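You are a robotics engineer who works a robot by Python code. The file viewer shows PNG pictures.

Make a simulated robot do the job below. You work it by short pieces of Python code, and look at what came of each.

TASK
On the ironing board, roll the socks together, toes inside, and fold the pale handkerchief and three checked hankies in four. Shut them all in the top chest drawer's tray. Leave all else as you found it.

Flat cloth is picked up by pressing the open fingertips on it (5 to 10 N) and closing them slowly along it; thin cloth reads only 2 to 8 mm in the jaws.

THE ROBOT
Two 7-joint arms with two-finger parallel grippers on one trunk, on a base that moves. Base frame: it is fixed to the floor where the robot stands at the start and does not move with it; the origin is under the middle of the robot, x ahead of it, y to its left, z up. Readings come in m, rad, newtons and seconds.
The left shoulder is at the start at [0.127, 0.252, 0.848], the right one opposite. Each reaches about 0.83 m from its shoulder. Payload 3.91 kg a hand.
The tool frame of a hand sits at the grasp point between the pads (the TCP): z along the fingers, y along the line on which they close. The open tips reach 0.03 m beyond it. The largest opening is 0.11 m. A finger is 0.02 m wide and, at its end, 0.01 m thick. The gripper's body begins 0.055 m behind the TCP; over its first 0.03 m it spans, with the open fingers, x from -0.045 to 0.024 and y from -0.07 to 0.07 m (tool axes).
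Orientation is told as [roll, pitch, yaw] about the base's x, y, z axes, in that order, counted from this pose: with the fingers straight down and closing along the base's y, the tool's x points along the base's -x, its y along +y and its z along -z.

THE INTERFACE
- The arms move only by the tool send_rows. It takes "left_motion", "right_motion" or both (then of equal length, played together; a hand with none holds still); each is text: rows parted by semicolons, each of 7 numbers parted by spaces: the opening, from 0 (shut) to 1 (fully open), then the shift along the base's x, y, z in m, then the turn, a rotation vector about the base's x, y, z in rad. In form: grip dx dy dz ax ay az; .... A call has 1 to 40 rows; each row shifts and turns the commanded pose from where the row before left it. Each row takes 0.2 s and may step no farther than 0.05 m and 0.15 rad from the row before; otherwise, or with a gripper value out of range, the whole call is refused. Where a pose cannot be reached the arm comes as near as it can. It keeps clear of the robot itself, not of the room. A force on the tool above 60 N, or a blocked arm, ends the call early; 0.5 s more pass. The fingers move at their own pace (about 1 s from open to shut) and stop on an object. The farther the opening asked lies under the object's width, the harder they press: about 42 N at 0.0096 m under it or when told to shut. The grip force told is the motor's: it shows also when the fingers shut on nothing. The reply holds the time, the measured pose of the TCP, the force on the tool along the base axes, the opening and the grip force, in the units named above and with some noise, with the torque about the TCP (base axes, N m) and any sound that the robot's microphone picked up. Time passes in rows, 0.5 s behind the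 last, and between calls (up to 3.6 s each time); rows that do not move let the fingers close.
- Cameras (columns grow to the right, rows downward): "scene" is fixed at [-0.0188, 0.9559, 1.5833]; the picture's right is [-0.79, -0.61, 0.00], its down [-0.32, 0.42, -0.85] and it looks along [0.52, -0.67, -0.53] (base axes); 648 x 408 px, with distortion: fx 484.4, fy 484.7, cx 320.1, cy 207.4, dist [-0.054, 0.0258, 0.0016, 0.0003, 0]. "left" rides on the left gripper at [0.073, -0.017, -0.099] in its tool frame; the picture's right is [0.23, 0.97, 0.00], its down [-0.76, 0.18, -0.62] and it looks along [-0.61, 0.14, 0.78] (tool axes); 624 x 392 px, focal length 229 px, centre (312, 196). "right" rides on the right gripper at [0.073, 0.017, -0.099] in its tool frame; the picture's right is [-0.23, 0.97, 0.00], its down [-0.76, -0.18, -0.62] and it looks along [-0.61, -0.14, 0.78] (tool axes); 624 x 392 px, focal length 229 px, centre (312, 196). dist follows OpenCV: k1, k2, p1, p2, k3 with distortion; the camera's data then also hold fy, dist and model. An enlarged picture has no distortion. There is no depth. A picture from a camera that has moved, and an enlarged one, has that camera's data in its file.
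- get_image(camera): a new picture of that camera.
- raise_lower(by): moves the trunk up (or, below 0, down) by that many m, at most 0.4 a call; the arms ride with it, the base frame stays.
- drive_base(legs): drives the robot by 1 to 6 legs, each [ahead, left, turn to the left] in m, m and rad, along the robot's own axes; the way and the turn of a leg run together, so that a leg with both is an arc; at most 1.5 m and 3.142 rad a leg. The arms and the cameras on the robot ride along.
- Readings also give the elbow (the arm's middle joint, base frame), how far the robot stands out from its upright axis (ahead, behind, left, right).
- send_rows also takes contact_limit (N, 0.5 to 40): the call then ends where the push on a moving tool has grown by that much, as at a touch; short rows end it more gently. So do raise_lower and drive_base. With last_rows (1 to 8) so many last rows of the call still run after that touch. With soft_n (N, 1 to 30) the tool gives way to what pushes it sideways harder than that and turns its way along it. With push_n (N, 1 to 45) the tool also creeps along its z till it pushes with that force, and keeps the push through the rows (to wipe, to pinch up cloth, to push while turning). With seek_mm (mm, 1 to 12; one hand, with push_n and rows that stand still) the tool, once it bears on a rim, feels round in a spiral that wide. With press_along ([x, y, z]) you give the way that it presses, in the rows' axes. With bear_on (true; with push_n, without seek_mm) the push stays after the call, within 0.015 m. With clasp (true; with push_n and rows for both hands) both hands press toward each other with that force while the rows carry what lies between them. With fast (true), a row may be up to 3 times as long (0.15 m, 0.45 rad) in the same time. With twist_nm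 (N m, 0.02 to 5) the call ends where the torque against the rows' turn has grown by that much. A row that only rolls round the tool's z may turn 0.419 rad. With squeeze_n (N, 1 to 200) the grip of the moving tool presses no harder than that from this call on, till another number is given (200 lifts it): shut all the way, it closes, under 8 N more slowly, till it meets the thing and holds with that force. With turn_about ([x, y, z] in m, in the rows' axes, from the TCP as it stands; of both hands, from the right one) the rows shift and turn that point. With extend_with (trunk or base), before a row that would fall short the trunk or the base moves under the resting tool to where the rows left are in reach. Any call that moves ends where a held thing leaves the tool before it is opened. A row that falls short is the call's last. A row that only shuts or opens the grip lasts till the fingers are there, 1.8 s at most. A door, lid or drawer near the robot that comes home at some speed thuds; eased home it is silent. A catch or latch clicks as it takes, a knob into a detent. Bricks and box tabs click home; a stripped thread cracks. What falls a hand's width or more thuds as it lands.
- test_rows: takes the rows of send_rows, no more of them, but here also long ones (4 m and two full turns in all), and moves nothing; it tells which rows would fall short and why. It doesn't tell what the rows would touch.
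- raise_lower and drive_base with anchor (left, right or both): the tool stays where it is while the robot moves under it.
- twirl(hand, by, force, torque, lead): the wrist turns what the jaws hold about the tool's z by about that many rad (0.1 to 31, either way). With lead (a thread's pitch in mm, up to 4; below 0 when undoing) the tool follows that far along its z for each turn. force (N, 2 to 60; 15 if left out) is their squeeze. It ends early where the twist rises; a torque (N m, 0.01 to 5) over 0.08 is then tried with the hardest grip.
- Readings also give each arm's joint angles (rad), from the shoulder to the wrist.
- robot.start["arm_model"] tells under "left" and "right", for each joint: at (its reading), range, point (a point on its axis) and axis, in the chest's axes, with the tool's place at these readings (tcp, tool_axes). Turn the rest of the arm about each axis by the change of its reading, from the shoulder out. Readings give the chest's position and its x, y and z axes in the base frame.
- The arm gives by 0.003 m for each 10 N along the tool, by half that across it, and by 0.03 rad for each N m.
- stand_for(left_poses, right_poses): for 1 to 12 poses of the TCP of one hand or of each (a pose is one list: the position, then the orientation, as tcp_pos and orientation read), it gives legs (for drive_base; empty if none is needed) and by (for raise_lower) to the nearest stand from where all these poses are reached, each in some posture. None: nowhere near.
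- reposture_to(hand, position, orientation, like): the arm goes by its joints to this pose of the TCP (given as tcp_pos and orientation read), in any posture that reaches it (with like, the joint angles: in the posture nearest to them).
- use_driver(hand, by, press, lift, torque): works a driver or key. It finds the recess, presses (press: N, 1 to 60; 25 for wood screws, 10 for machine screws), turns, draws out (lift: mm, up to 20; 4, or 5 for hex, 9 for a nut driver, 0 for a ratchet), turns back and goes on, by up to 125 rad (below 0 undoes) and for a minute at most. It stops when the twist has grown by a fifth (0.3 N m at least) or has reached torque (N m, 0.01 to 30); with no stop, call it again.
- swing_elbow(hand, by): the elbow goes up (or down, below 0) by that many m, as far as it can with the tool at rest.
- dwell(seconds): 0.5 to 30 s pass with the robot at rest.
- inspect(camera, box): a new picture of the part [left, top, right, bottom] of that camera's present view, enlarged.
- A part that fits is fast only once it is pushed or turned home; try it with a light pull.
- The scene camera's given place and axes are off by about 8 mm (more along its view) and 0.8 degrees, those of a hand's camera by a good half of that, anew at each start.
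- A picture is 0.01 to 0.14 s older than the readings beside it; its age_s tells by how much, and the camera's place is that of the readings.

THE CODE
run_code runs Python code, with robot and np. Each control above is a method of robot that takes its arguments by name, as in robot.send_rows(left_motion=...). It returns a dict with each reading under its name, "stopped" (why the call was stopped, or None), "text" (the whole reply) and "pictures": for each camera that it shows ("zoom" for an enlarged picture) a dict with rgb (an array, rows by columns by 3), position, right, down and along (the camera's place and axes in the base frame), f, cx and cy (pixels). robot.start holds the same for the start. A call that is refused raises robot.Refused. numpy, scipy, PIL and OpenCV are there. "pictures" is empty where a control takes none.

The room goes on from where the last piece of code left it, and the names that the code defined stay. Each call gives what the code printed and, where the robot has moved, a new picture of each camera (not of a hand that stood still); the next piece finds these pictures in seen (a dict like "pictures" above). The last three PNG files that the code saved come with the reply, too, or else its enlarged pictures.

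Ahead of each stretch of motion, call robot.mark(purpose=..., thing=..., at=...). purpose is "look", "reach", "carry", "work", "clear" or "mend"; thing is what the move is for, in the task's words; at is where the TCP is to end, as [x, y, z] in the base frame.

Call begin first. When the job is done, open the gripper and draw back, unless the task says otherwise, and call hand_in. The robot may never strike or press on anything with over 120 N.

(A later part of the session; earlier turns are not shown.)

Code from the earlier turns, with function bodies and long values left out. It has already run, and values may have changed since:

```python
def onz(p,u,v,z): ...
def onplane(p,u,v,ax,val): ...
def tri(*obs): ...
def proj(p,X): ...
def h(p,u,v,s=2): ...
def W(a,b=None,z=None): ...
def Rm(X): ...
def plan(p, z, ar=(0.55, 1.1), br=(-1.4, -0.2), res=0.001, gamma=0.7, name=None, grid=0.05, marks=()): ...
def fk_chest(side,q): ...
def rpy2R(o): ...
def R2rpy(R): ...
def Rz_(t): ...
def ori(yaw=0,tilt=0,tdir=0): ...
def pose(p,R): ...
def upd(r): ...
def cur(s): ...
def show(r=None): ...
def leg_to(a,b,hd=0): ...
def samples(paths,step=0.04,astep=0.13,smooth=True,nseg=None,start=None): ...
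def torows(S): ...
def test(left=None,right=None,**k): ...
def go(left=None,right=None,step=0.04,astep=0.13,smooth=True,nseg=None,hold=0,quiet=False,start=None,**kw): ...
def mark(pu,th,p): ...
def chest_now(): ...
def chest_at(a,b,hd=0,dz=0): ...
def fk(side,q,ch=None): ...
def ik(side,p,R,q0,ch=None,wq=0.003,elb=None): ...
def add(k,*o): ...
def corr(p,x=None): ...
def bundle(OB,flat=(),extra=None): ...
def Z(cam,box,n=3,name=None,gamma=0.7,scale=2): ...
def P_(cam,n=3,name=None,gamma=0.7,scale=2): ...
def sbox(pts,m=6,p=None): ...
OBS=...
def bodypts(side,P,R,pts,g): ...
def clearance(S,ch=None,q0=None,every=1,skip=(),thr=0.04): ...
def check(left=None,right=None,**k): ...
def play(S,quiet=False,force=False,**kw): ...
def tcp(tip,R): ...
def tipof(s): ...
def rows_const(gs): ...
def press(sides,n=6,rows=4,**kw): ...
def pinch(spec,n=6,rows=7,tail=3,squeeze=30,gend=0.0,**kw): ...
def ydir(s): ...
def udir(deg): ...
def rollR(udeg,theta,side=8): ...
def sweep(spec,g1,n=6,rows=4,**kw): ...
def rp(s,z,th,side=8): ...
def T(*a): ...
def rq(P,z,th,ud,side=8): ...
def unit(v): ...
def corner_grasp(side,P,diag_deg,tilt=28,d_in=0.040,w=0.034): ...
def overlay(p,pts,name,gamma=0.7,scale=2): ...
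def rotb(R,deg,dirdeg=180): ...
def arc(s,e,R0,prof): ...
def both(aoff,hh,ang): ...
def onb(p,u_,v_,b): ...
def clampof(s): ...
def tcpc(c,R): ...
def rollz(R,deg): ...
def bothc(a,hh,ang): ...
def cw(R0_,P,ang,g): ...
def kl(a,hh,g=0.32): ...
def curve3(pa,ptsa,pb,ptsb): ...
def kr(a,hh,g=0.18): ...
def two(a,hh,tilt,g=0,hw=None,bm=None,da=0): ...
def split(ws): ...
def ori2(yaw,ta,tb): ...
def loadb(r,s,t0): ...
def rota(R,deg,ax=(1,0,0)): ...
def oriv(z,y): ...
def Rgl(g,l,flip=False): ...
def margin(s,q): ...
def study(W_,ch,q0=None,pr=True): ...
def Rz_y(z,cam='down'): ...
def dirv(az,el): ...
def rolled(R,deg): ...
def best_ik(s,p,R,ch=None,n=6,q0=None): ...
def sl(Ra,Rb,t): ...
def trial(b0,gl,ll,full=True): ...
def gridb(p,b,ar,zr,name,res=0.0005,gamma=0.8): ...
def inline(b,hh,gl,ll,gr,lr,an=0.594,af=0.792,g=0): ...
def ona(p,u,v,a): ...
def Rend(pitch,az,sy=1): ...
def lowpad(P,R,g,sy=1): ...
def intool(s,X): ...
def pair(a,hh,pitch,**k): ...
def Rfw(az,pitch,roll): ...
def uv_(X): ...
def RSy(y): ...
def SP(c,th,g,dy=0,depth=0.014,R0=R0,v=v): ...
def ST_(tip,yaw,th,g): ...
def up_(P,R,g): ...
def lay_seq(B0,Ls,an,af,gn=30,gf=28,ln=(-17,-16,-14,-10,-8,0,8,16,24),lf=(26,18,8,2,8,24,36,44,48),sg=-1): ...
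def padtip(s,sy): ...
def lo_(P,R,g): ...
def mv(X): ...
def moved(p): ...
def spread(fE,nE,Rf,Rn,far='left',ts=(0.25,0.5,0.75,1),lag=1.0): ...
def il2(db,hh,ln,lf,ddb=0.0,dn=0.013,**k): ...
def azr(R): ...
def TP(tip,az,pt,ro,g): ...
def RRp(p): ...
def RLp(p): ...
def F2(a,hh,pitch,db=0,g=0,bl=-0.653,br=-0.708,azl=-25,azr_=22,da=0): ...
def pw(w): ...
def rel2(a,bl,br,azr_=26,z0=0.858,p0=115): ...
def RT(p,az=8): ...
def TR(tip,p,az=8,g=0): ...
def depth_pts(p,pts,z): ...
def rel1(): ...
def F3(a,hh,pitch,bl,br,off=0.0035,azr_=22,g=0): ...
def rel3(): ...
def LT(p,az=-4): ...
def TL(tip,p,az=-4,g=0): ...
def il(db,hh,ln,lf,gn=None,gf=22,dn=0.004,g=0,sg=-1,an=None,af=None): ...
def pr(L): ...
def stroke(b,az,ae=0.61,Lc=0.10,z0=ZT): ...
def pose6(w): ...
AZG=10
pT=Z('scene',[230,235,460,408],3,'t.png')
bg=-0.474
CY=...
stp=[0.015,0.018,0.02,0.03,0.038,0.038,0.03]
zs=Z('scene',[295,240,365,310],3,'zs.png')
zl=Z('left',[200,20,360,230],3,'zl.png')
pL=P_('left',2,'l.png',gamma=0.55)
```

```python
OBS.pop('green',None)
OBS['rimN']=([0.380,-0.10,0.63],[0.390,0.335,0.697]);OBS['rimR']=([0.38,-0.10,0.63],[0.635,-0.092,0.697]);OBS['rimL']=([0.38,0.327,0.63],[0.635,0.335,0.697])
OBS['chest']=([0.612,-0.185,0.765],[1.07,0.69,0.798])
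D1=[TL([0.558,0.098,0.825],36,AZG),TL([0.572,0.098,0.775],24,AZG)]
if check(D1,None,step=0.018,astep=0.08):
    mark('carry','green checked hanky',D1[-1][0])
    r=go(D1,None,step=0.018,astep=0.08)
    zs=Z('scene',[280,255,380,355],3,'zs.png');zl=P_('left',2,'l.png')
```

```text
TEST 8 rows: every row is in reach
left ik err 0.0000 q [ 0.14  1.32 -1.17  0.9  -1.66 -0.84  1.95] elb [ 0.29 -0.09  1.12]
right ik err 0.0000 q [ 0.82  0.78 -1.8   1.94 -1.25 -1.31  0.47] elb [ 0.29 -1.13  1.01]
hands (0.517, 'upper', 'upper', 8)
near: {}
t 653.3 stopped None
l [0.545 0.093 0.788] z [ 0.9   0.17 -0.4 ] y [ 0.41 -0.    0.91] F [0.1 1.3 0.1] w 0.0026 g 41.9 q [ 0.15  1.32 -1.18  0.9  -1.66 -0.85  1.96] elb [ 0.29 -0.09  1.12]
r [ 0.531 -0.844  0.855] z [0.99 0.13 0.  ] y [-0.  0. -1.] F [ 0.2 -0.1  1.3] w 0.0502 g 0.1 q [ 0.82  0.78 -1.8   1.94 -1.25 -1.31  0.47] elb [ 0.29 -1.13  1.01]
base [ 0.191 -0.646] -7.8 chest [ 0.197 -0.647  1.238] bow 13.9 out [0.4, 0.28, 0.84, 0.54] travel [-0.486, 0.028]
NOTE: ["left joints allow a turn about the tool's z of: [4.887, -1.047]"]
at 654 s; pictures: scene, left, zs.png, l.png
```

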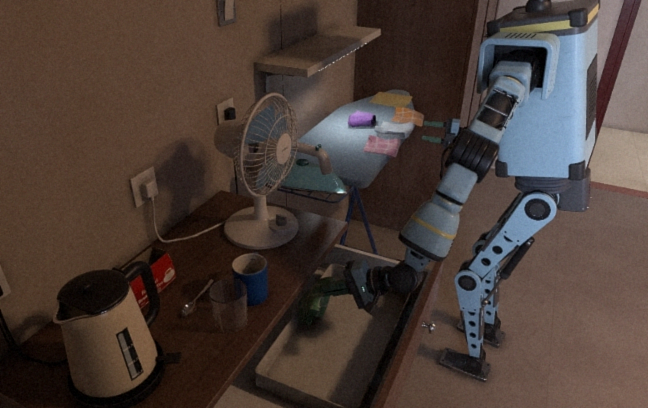

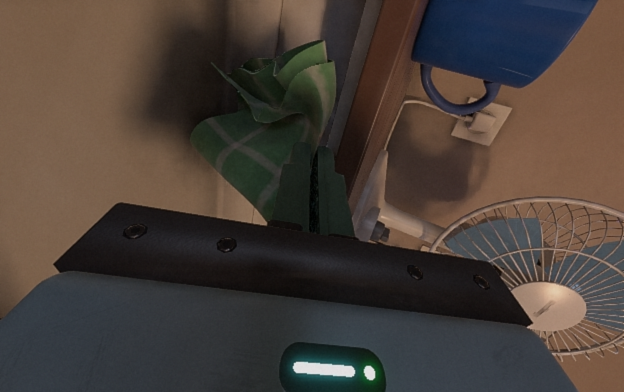

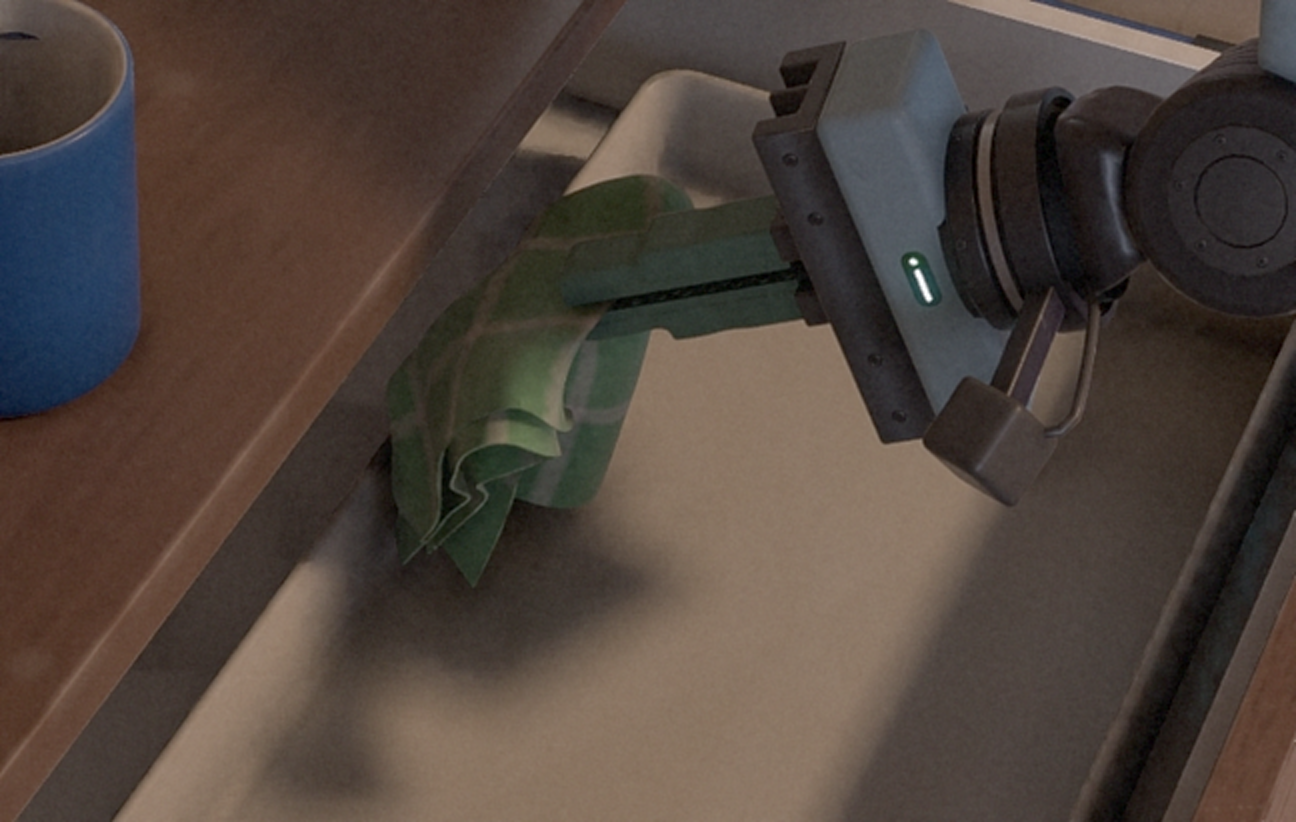

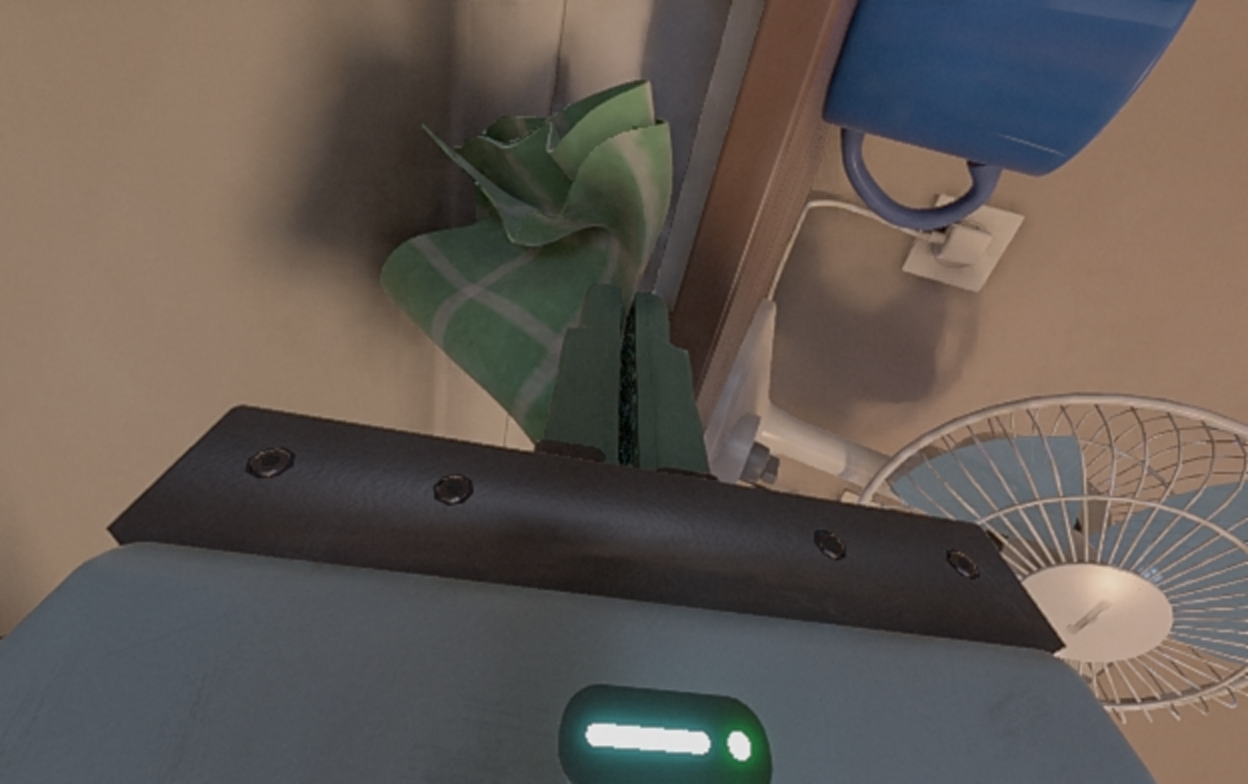

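```python
print('raw bottom',T(h(zs,474,586),h(zl,422,125)))
print('tube bottom',T(h(zs,592,500),h(zl,382,275)))
print('raw 2',T(h(zs,403,566),h(zl,483,133)))
print('stripe x',T(h(zs,578,418),h(zl,472,290)))
for uv in [(567,0),(557,80),(505,430)]:
    print('far rim L',[Rm(onz(zl,uv[0]/2,uv[1]/2,z)).round(3) for z in (0.68,0.695,0.71)])
for uv in [(458,10),(435,380)]:
    print('far floor L',[Rm(onz(zl,uv[0]/2,uv[1]/2,z)).round(3) for z in (0.625,0.64,0.655)])
for uv in [(765,0),(700,240)]:
    print('chest under edge L',[Rm(onz(zl,uv[0]/2,uv[1]/2,z)).round(3) for z in (0.76,0.77,0.78)],ona(zl,uv[0]/2,uv[1]/2,0.615))
```

```text
raw bottom (array([0.586, 0.137, 0.675]), [0.0008, 0.0008])
tube bottom (array([0.571, 0.083, 0.671]), [0.0013, 0.0013])
raw 2 (array([0.61, 0.14, 0.68]), [0.0037, 0.0037])
stripe x (array([0.572, 0.09 , 0.712]), [0.0014, 0.0014])
far rim L [array([0.669, 0.197, 0.68 ]), array([0.643, 0.192, 0.695]), array([0.617, 0.186, 0.71 ])]
far rim L [array([0.669, 0.166, 0.68 ]), array([0.644, 0.164, 0.695]), array([0.618, 0.162, 0.71 ])]
far rim L [array([ 0.663, -0.038,  0.68 ]), array([ 0.638, -0.018,  0.695]), array([0.613, 0.003, 0.71 ])]
far floor L [array([0.663, 0.184, 0.625]), array([0.645, 0.181, 0.64 ]), array([0.628, 0.179, 0.655])]
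far floor L [array([ 0.658, -0.019,  0.625]), array([ 0.64 , -0.006,  0.64 ]), array([0.623, 0.007, 0.655])]
chest under edge L [array([0.705, 0.218, 0.76 ]), array([0.657, 0.205, 0.77 ]), array([0.609, 0.193, 0.78 ])] [0.615 0.195 0.779]
chest under edge L [array([0.721, 0.108, 0.76 ]), array([0.67 , 0.115, 0.77 ]), array([0.619, 0.122, 0.78 ])] [0.615 0.123 0.781]
at 654 s; pictures: none, as the robot has not moved
```

```python
for k in ('rimN','rimR','rimL'): OBS[k][1][2]=0.706
bt=0.098
D2=[TL([0.584,bt,0.752],24,AZG),TL([0.562,bt,0.732],30,AZG),TL([0.534,bt,0.708],40,AZG),TL([0.514,bt,0.688],52,AZG)]
D3=[TL([0.503,bt,0.669],62,AZG)]
if check(D2+D3,None,step=0.012,astep=0.07):
    mark('carry','green checked hanky',D3[-1][0])
    r=go(D2,None,step=0.012,astep=0.07)
    zs=Z('scene',[280,265,380,365],3,'zs.png');zl=P_('left',2,'l.png',gamma=0.6)
```

```text
TEST 15 rows: every row is in reach
left ik err 0.0001 q [ 0.5   1.29 -1.61  0.82 -2.31 -0.32  2.52] elb [ 0.32 -0.1   1.11]
right ik err 0.0000 q [ 0.82  0.78 -1.8   1.94 -1.25 -1.31  0.47] elb [ 0.29 -1.13  1.01]
hands (0.513, 'upper', 'upper', 4)
near: {('left', 'dfront'): (0.027, 'wrist', 6), ('left', 'rimN'): (0.013, 'body', 15)}
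t 656.5 stopped None
l [0.496 0.093 0.711] z [ 0.6   0.18 -0.78] y [0.79 0.   0.61] F [-0.   1.2  0.3] w 0.0026 g 42.4 q [ 0.3   1.3  -1.37  0.86 -2.   -0.43  2.2 ] elb [ 0.3  -0.09  1.12]
r [ 0.531 -0.844  0.855] z [0.99 0.13 0.  ] y [-0.  0. -1.] F [0.  0.1 1.1] w 0.0502 g 0.1 q [ 0.82  0.78 -1.8   1.94 -1.25 -1.31  0.47] elb [ 0.29 -1.13  1.01]
base [ 0.191 -0.646] -7.8 chest [ 0.197 -0.647  1.238] bow 13.9 out [0.4, 0.28, 0.84, 0.54] travel [-0.486, 0.028]
NOTE: ["left joints allow a turn about the tool's z of: [5.585, -0.698]"]
at 656 s; pictures: scene, left, zs.png, l.png
```

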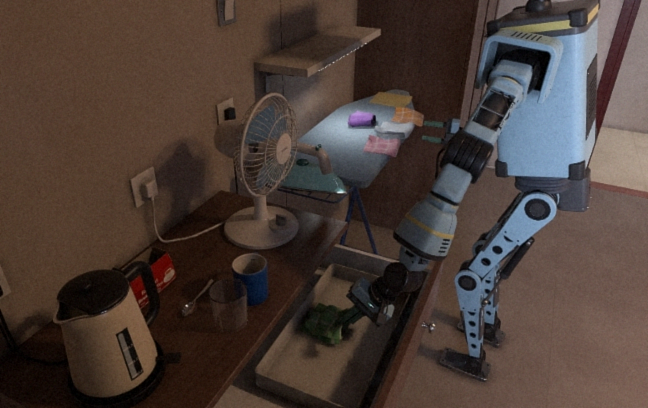

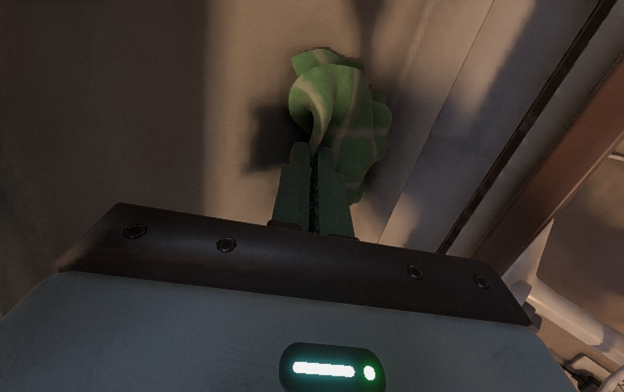

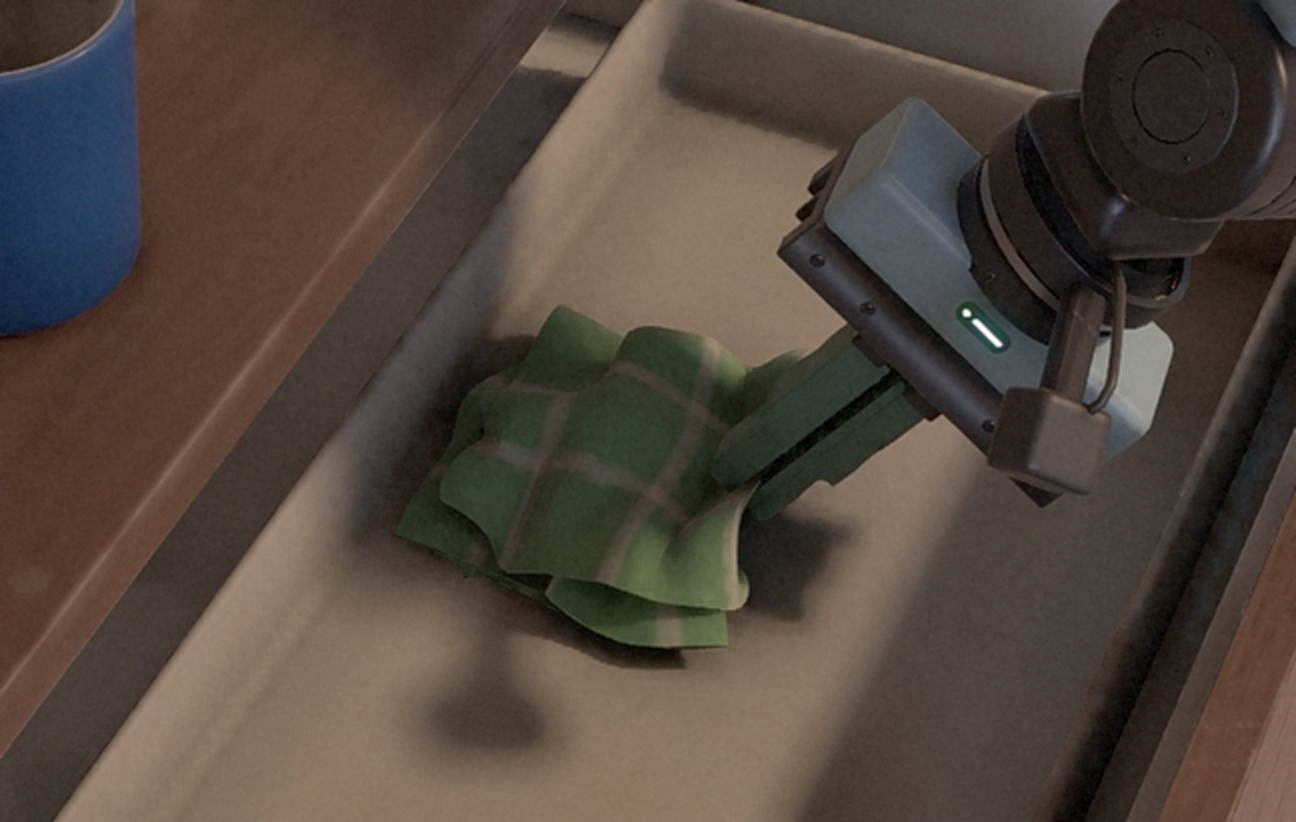

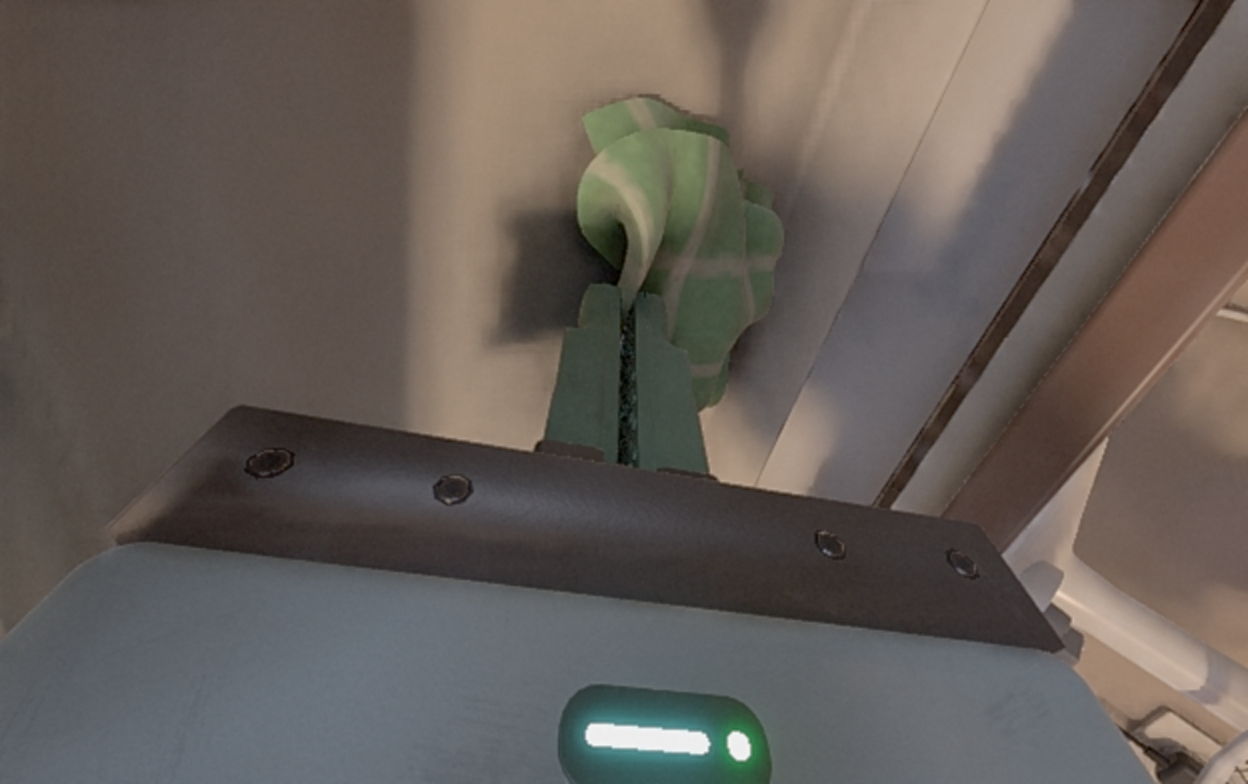

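```python
print('inner loop corner',T(h(zs,726,646),h(zl,584,118)))
print('top stripe x',T(h(zs,545,465),h(zl,745,265)),T(h(zs,657,497),h(zl,686,265)))
print('shadow',T(h(zs,686,667),h(zl,612,101)))
for uv in [(395,535),(558,305),(465,577),(505,570)]: print(uv,Rm(onz(zs,uv[0]/2,uv[1]/2,0.65)))
zz=Z('scene',[300,298,350,350],4,'zs.png',gamma=0.55)
z2=Z('left',[270,30,410,215],4,'zl.png',gamma=0.55)
```

```text
inner loop corner (array([0.495, 0.152, 0.669]), [0.0008, 0.0008])
top stripe x (array([0.57 , 0.12 , 0.684]), [0.001, 0.001]) (array([0.532, 0.12 , 0.687]), [0.0014, 0.0014])
shadow (array([0.506, 0.159, 0.663]), [0.0022, 0.0022])
(395, 535) [0.613 0.139 0.65 ]
(558, 305) [0.611 0.021 0.65 ]
(465, 577) [0.585 0.145 0.65 ]
(505, 570) [0.575 0.137 0.65 ]
at 656 s; pictures: zs.png, zl.png
```

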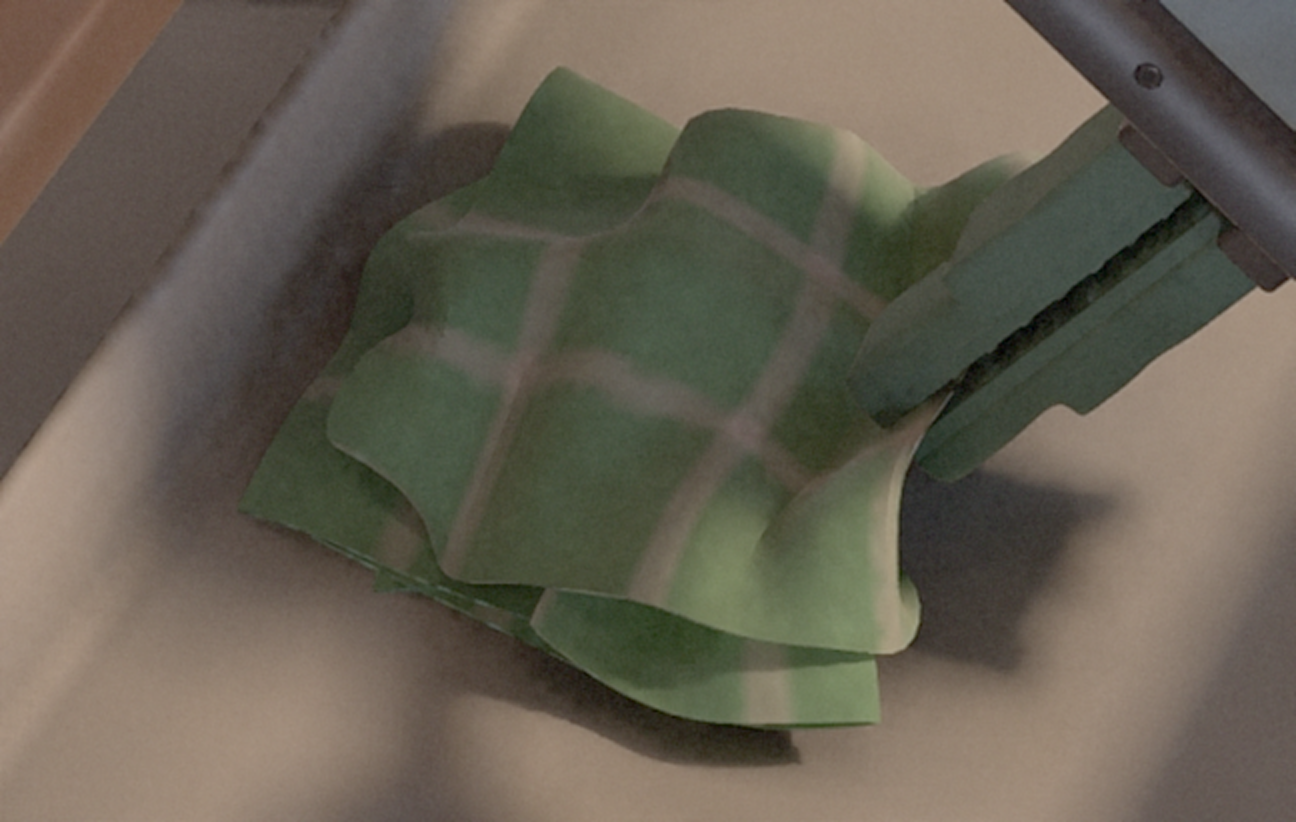

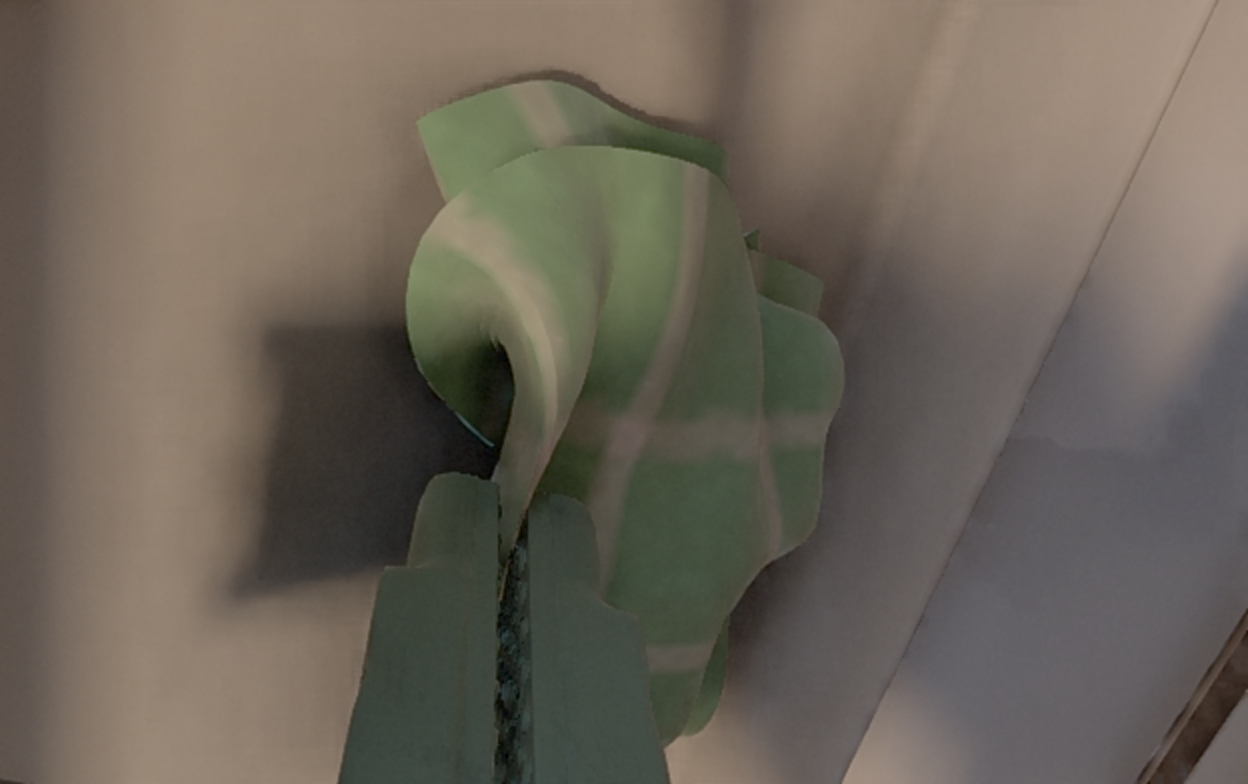

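```python
print(T(h(zz,240,512),h(z2,823,282)))
print(T(h(zz,374,590),h(z2,758,232)))
print(T(h(zz,879,722),h(z2,418,122)))
print('shadow corner',T(h(zz,1020,668),h(z2,268,328)),T(h(zz,1120,498),h(z2,235,598)))
for uv in [(1038,175),(900,510),(770,800)]: print('inner front',[Rm(onz(pT,uv[0]/2,uv[1]/2,z)).round(3) for z in (0.745,0.755)])
for uv in [(1085,102),(940,450),(790,800)]: print('front top in',[Rm(onz(pT,uv[0]/2,uv[1]/2,z)).round(3) for z in (0.77,0.78)])
for uv in [(955,265),(850,495),(712,800)]: print('near rim',[Rm(onz(pT,uv[0]/2,uv[1]/2,z)).round(3) for z in (0.705,0.715)])
for uv in [(610,137),(780,185),(940,232)]: print('right rim',[Rm(onz(pT,uv[0]/2,uv[1]/2,z)).round(3) for z in (0.705,0.715)])
for uv in [(245,662),(450,738),(630,810)]: print('left rim',[Rm(onz(pT,uv[0]/2,uv[1]/2,z)).round(3) for z in (0.705,0.715)])
for uv in [(600,52),(1040,172)]: print('side top',[Rm(onz(pT,uv[0]/2,uv[1]/2,z)).round(3) for z in (0.745,0.755)])
```

```text
(array([0.61 , 0.146, 0.659]), [0.0009, 0.0009])
(array([0.583, 0.152, 0.659]), [0.0011, 0.0011])
(array([0.495, 0.152, 0.669]), [0.0008, 0.0008])
shadow corner (array([0.482, 0.123, 0.659]), [0.0011, 0.0011]) (array([0.48 , 0.084, 0.662]), [0.0014, 0.0014])
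inner front [array([ 0.35 , -0.119,  0.745]), array([ 0.348, -0.106,  0.755])]
inner front [array([0.348, 0.16 , 0.745]), array([0.346, 0.169, 0.755])]
inner front [array([0.351, 0.338, 0.745]), array([0.349, 0.345, 0.755])]
front top in [array([ 0.337, -0.165,  0.77 ]), array([ 0.335, -0.151,  0.78 ])]
front top in [array([0.337, 0.139, 0.77 ]), array([0.335, 0.148, 0.78 ])]
front top in [array([0.339, 0.352, 0.77 ]), array([0.337, 0.36 , 0.78 ])]
near rim [array([ 0.381, -0.069,  0.705]), array([ 0.378, -0.057,  0.715])]
near rim [array([0.381, 0.124, 0.705]), array([0.379, 0.133, 0.715])]
near rim [array([0.382, 0.32 , 0.705]), array([0.38 , 0.327, 0.715])]
right rim [array([ 0.605, -0.093,  0.705]), array([ 0.601, -0.081,  0.715])]
right rim [array([ 0.495, -0.094,  0.705]), array([ 0.492, -0.082,  0.715])]
right rim [array([ 0.396, -0.093,  0.705]), array([ 0.394, -0.081,  0.715])]
left rim [array([0.606, 0.343, 0.705]), array([0.601, 0.35 , 0.715])]
left rim [array([0.501, 0.34 , 0.705]), array([0.497, 0.347, 0.715])]
left rim [array([0.413, 0.34 , 0.705]), array([0.41 , 0.347, 0.715])]
side top [array([ 0.625, -0.121,  0.745]), array([ 0.62 , -0.108,  0.755])]
side top [array([ 0.349, -0.122,  0.745]), array([ 0.347, -0.109,  0.755])]
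at 656 s; pictures: none, as the robot has not moved
```

```python
ZT=0.658
OBS['rimN']=([0.376,-0.10,0.65],[0.386,0.345,0.708]);OBS['rimR']=([0.38,-0.098,0.65],[0.635,-0.088,0.708]);OBS['rimL']=([0.38,0.338,0.65],[0.635,0.348,0.708]);OBS['rimF']=([0.622,-0.10,0.65],[0.632,0.345,0.708])
OBS['dside']=([0.33,-0.14,0.6],[0.62,-0.119,0.75]);OBS['dfront']=([0.30,-0.17,0.59],[0.339,0.66,0.772]);OBS['dinner']=([0.33,-0.14,0.6],[0.351,0.64,0.75])
def TD(tip,p,az,yaw,g=0,sy=1):
    R=Rz_(np.radians(yaw))@Rend(p,az,sy);return (tcp(tip,R),R,g)
UP=[TD([0.527,0.10,0.73],45,AZG,3),TD([0.525,0.112,0.785],36,AZG,22),TD([0.485,0.15,0.80],28,AZG,58),TD([0.446,0.185,0.782],24,AZG,90)]
def strokeA(a,bf,az,sy=1,pf=80,hf=0.028,b0=0.175):
    S_=[(b0,0.100,24),(0.132,0.084,27),(0.092,0.066,35),(0.057,0.049,48),(0.032,0.038,62),(0.015,0.032,72),(0,hf,pf)]
    return [TD([a,bf+d,ZT+hh],p,az,90,0,sy) for d,hh,p in S_]
SA=strokeA(0.446,-0.02,AZG)
print(check(UP+SA,None,step=[0.02]*4+[0.016]*7,astep=0.11))
```

```text
TEST 38 rows: every row is in reach
left ik err 0.0001 q [ 0.32  1.41 -1.05  1.38  1.34 -0.78  0.24] elb [ 0.31 -0.08  1.16]
right ik err 0.0000 q [ 0.82  0.78 -1.8   1.94 -1.25 -1.31  0.47] elb [ 0.29 -1.13  1.01]
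hands (0.515, 'upper', 'upper', 26)
near: {('left', 'dfront'): (0.036, 'cam', 26), ('left', 'rimN'): (0.02, 'body', 0), ('left', 'dinner'): (0.027, 'body', 0), ('left', 'rimR'): (0.019, 'body', 32), ('left', 'dside'): (0.017, 'body', 38)}
True
at 656 s; pictures: scene
```

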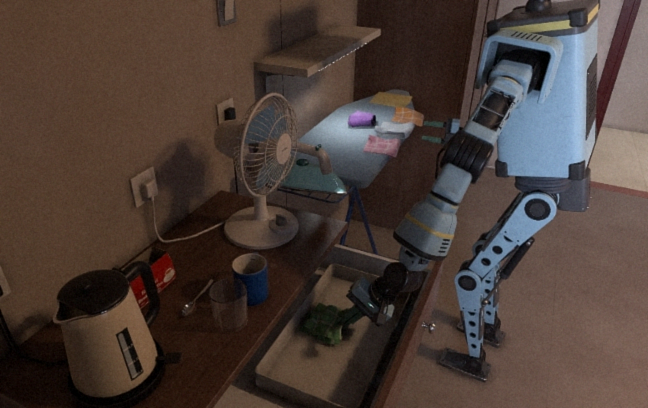

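```python
mark('mend','green checked hanky',SA[-1][0])
r=go(UP,None,step=0.02,astep=0.11)
zs=Z('scene',[290,270,400,380],3,'zs.png',gamma=0.55);zl=P_('left',2,'l.png',gamma=0.55)
```

```text
t 660.7 stopped None
l [0.451 0.157 0.793] z [-0.17  0.9  -0.4 ] y [-0.    0.4   0.91] F [ 0.2  1.4 -0.3] w 0.0026 g 42.3 q [ 0.31  1.29 -1.01  1.09  0.36 -1.18  0.83] elb [ 0.32 -0.09  1.12]
r [ 0.531 -0.844  0.855] z [0.99 0.13 0.  ] y [-0.  0. -1.] F [-0.  -0.1  1. ] w 0.0502 g 0.0 q [ 0.82  0.78 -1.8   1.94 -1.25 -1.31  0.47] elb [ 0.29 -1.13  1.01]
base [ 0.191 -0.646] -7.8 chest [ 0.197 -0.647  1.238] bow 13.9 out [0.4, 0.28, 0.86, 0.54] travel [-0.486, 0.028]
NOTE: ["left joints allow a turn about the tool's z of: [4.014, -2.269]"]
at 661 s; pictures: scene, left, zs.png, l.png
```

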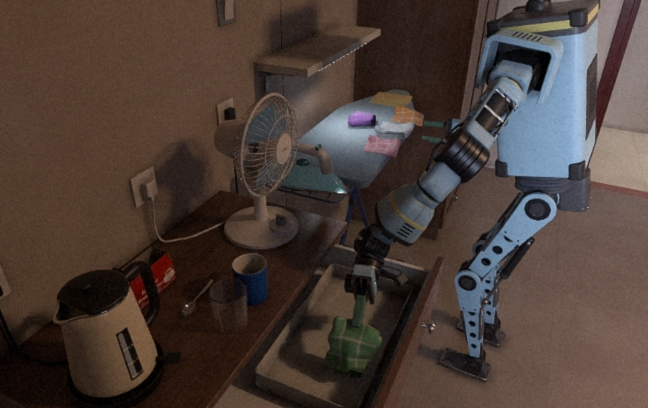

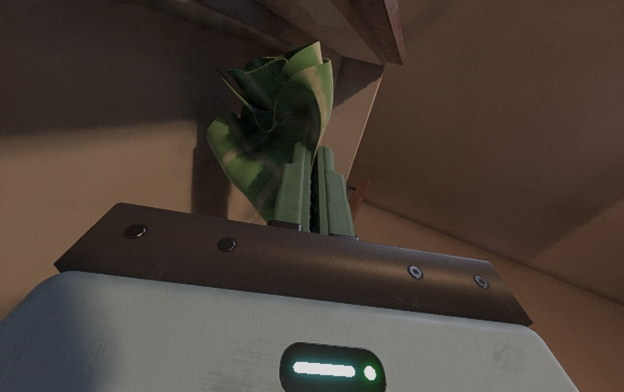

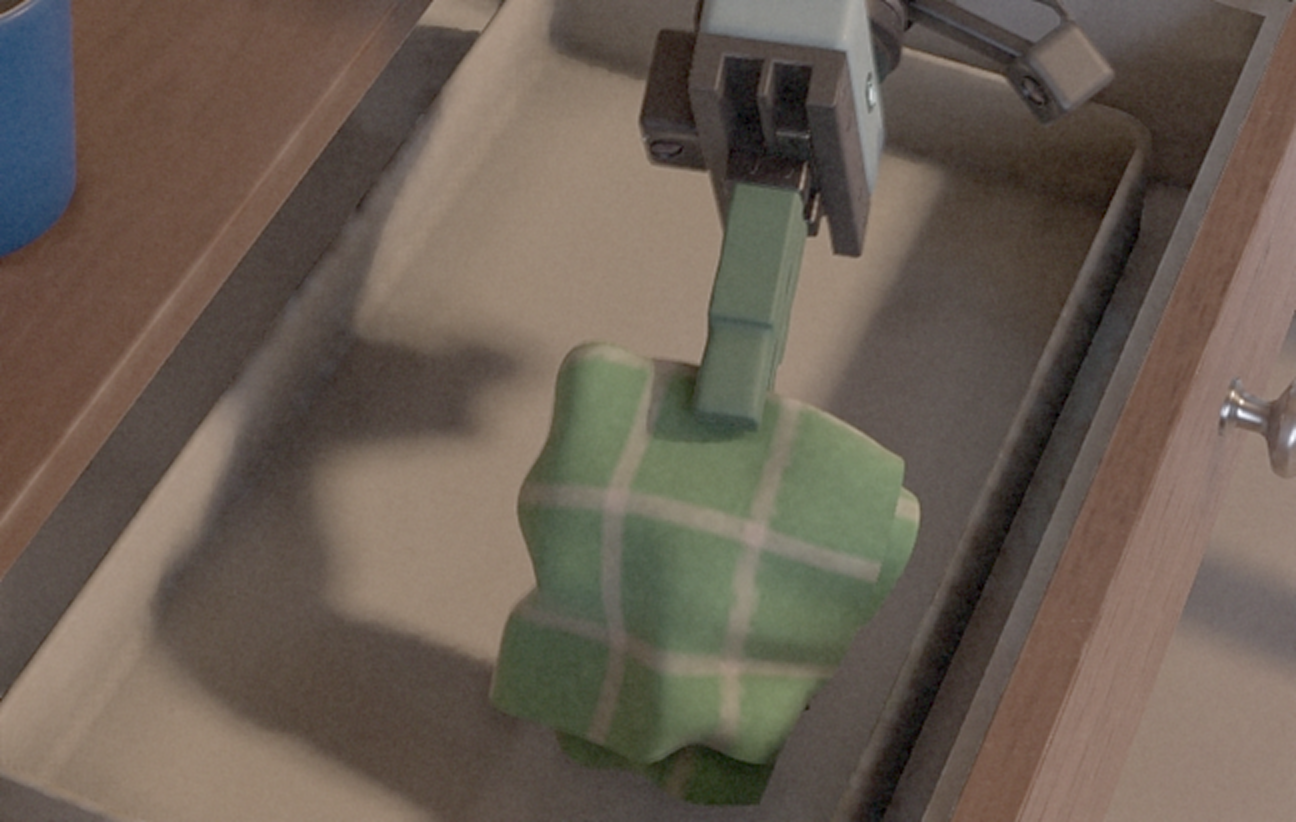

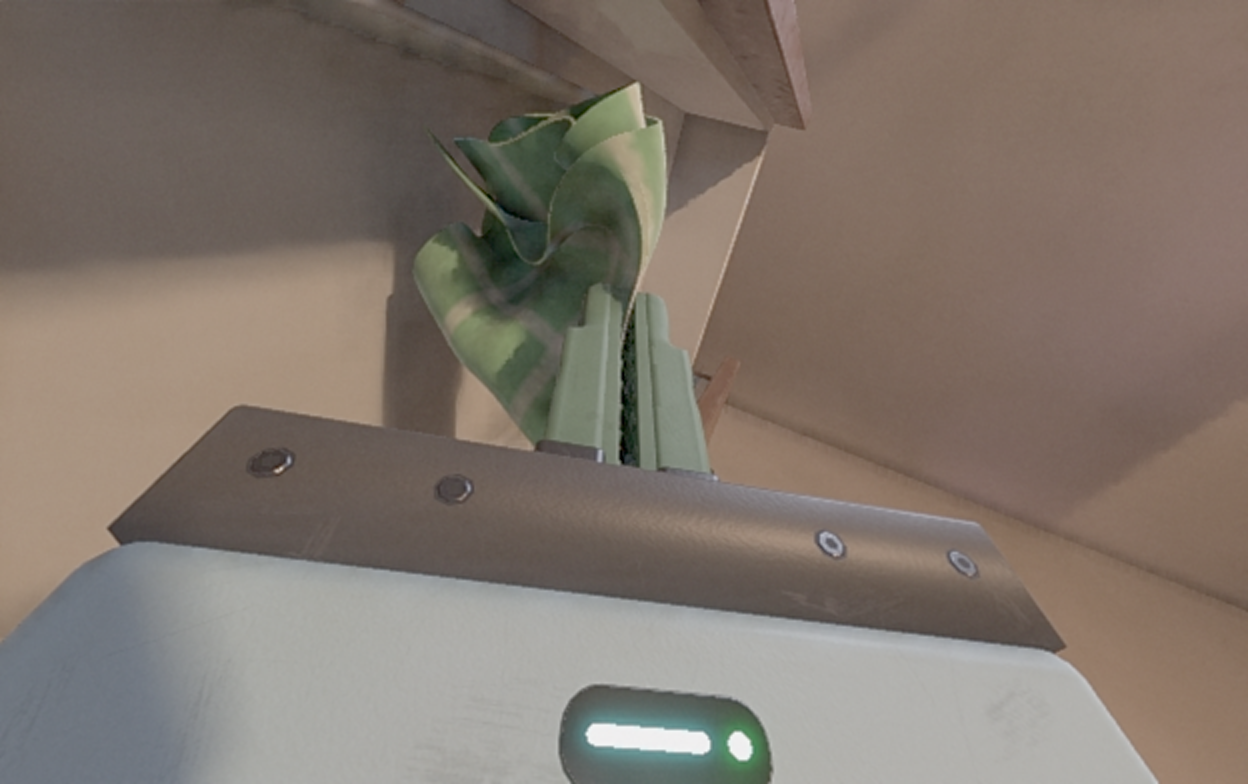

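```python
mark('carry','green checked hanky',SA[-1][0])
r=go(SA[:5],None,step=0.014,astep=0.1)
zs=Z('scene',[320,275,400,365],3,'zs.png',gamma=0.5);zl=P_('left',2,'l.png',gamma=0.55)
```

```text
t 664.7 stopped None
l [ 0.451 -0.002  0.723] z [-0.18  0.46 -0.87] y [-0.    0.88  0.47] F [-0.2  1.   0.1] w 0.0026 g 42.1 q [ 0.22  1.36 -0.92  1.44  0.87 -0.98  0.62] elb [ 0.31 -0.08  1.14]
r [ 0.531 -0.844  0.855] z [0.99 0.13 0.  ] y [-0.  0. -1.] F [ 0.1 -0.   1.5] w 0.0502 g 0.0 q [ 0.82  0.78 -1.8   1.94 -1.25 -1.31  0.47] elb [ 0.29 -1.13  1.01]
base [ 0.191 -0.646] -7.8 chest [ 0.197 -0.647  1.238] bow 13.9 out [0.4, 0.28, 0.7, 0.54] travel [-0.486, 0.028]
NOTE: ["left joints allow a turn about the tool's z of: [3.665, -2.443]"]
at 665 s; pictures: scene, left, zs.png, l.png
```

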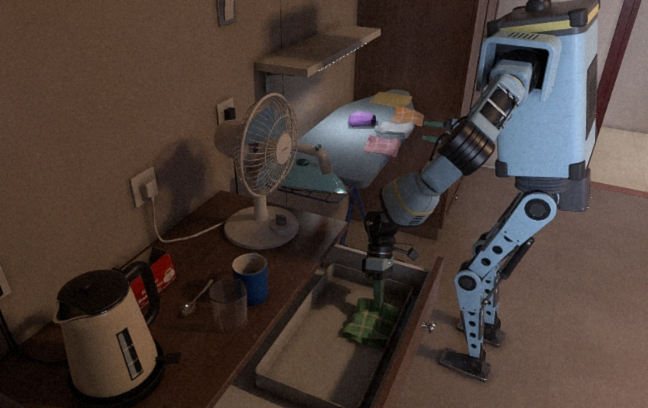

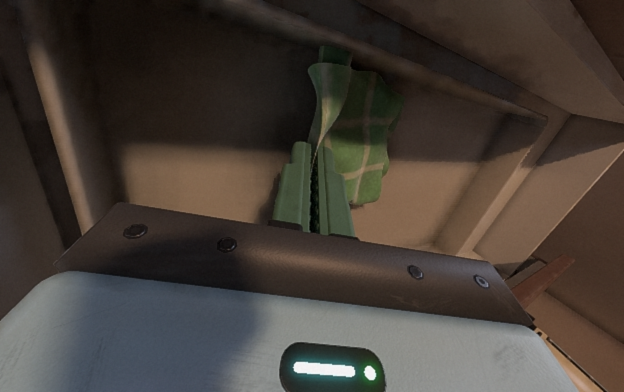

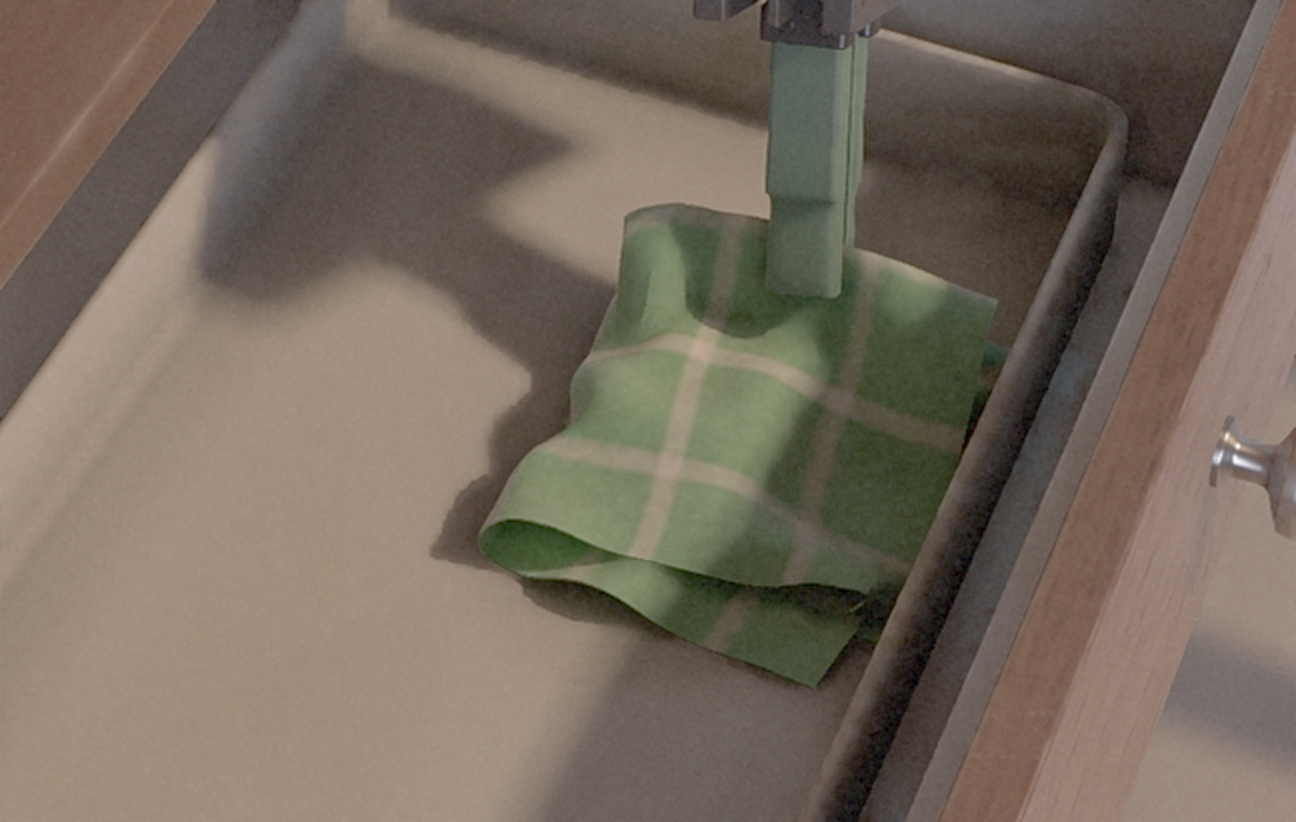

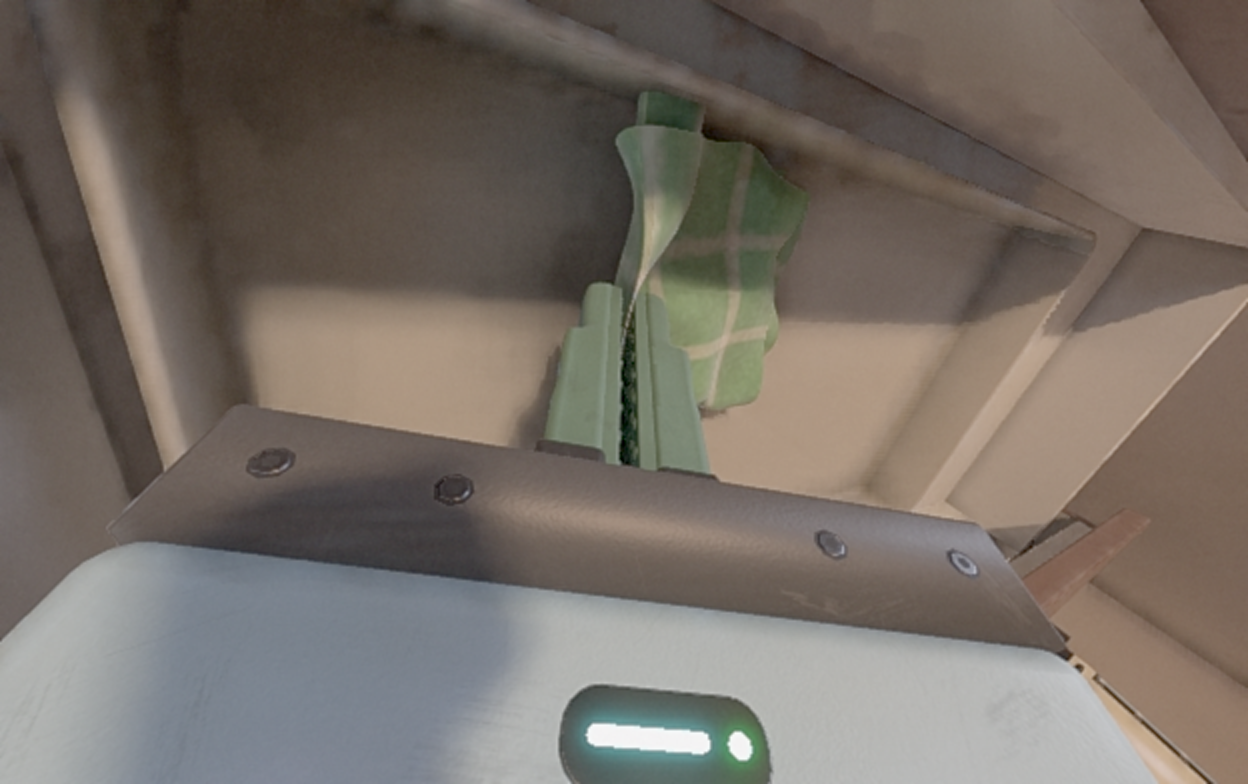

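```python
r=go(SA[5:],None,step=0.01,astep=0.08,quiet=True)
def relA(a,bf,az,sy=1,pf=80,hf=0.028):
    return [TD([a,bf,ZT+hf],pf,az,90,0.14,sy),TD([a,bf-0.008,ZT+hf+0.024],pf,az,90,0.16,sy),TD([a+0.005,bf-0.012,ZT+hf+0.075],pf-6,az,86,0.2,sy)]
RA=relA(0.446,-0.02,AZG)
mark('clear','green checked hanky',RA[-1][0])
r=go(RA,None,step=[0.02,0.012,0.025],nseg=[3,0,0])
zs=Z('scene',[335,270,415,350],3,'zs.png',gamma=0.5);zl=P_('left',2,'l.png',gamma=0.55)
```

```text
t 668.4 stopped None
l [ 0.455 -0.041  0.788] z [-0.15  0.28 -0.95] y [0.07 0.96 0.28] F [-0.3  1.3  0.1] w 0.0218 g 0.1 q [ 0.16  1.62 -0.89  1.71  1.16 -0.86  0.49] elb [ 0.31 -0.07  1.23]
r [ 0.531 -0.844  0.855] z [0.99 0.13 0.  ] y [-0.  0. -1.] F [ 0.1 -0.1  1.1] w 0.0502 g 0.1 q [ 0.82  0.78 -1.8   1.94 -1.25 -1.31  0.47] elb [ 0.29 -1.13  1.01]
base [ 0.191 -0.646] -7.8 chest [ 0.197 -0.647  1.238] bow 13.9 out [0.4, 0.28, 0.67, 0.54] travel [-0.486, 0.028]
NOTE: ["left joints allow a turn about the tool's z of: [3.491, -2.443]"]
at 668 s; pictures: scene, left, zs.png, l.png
```

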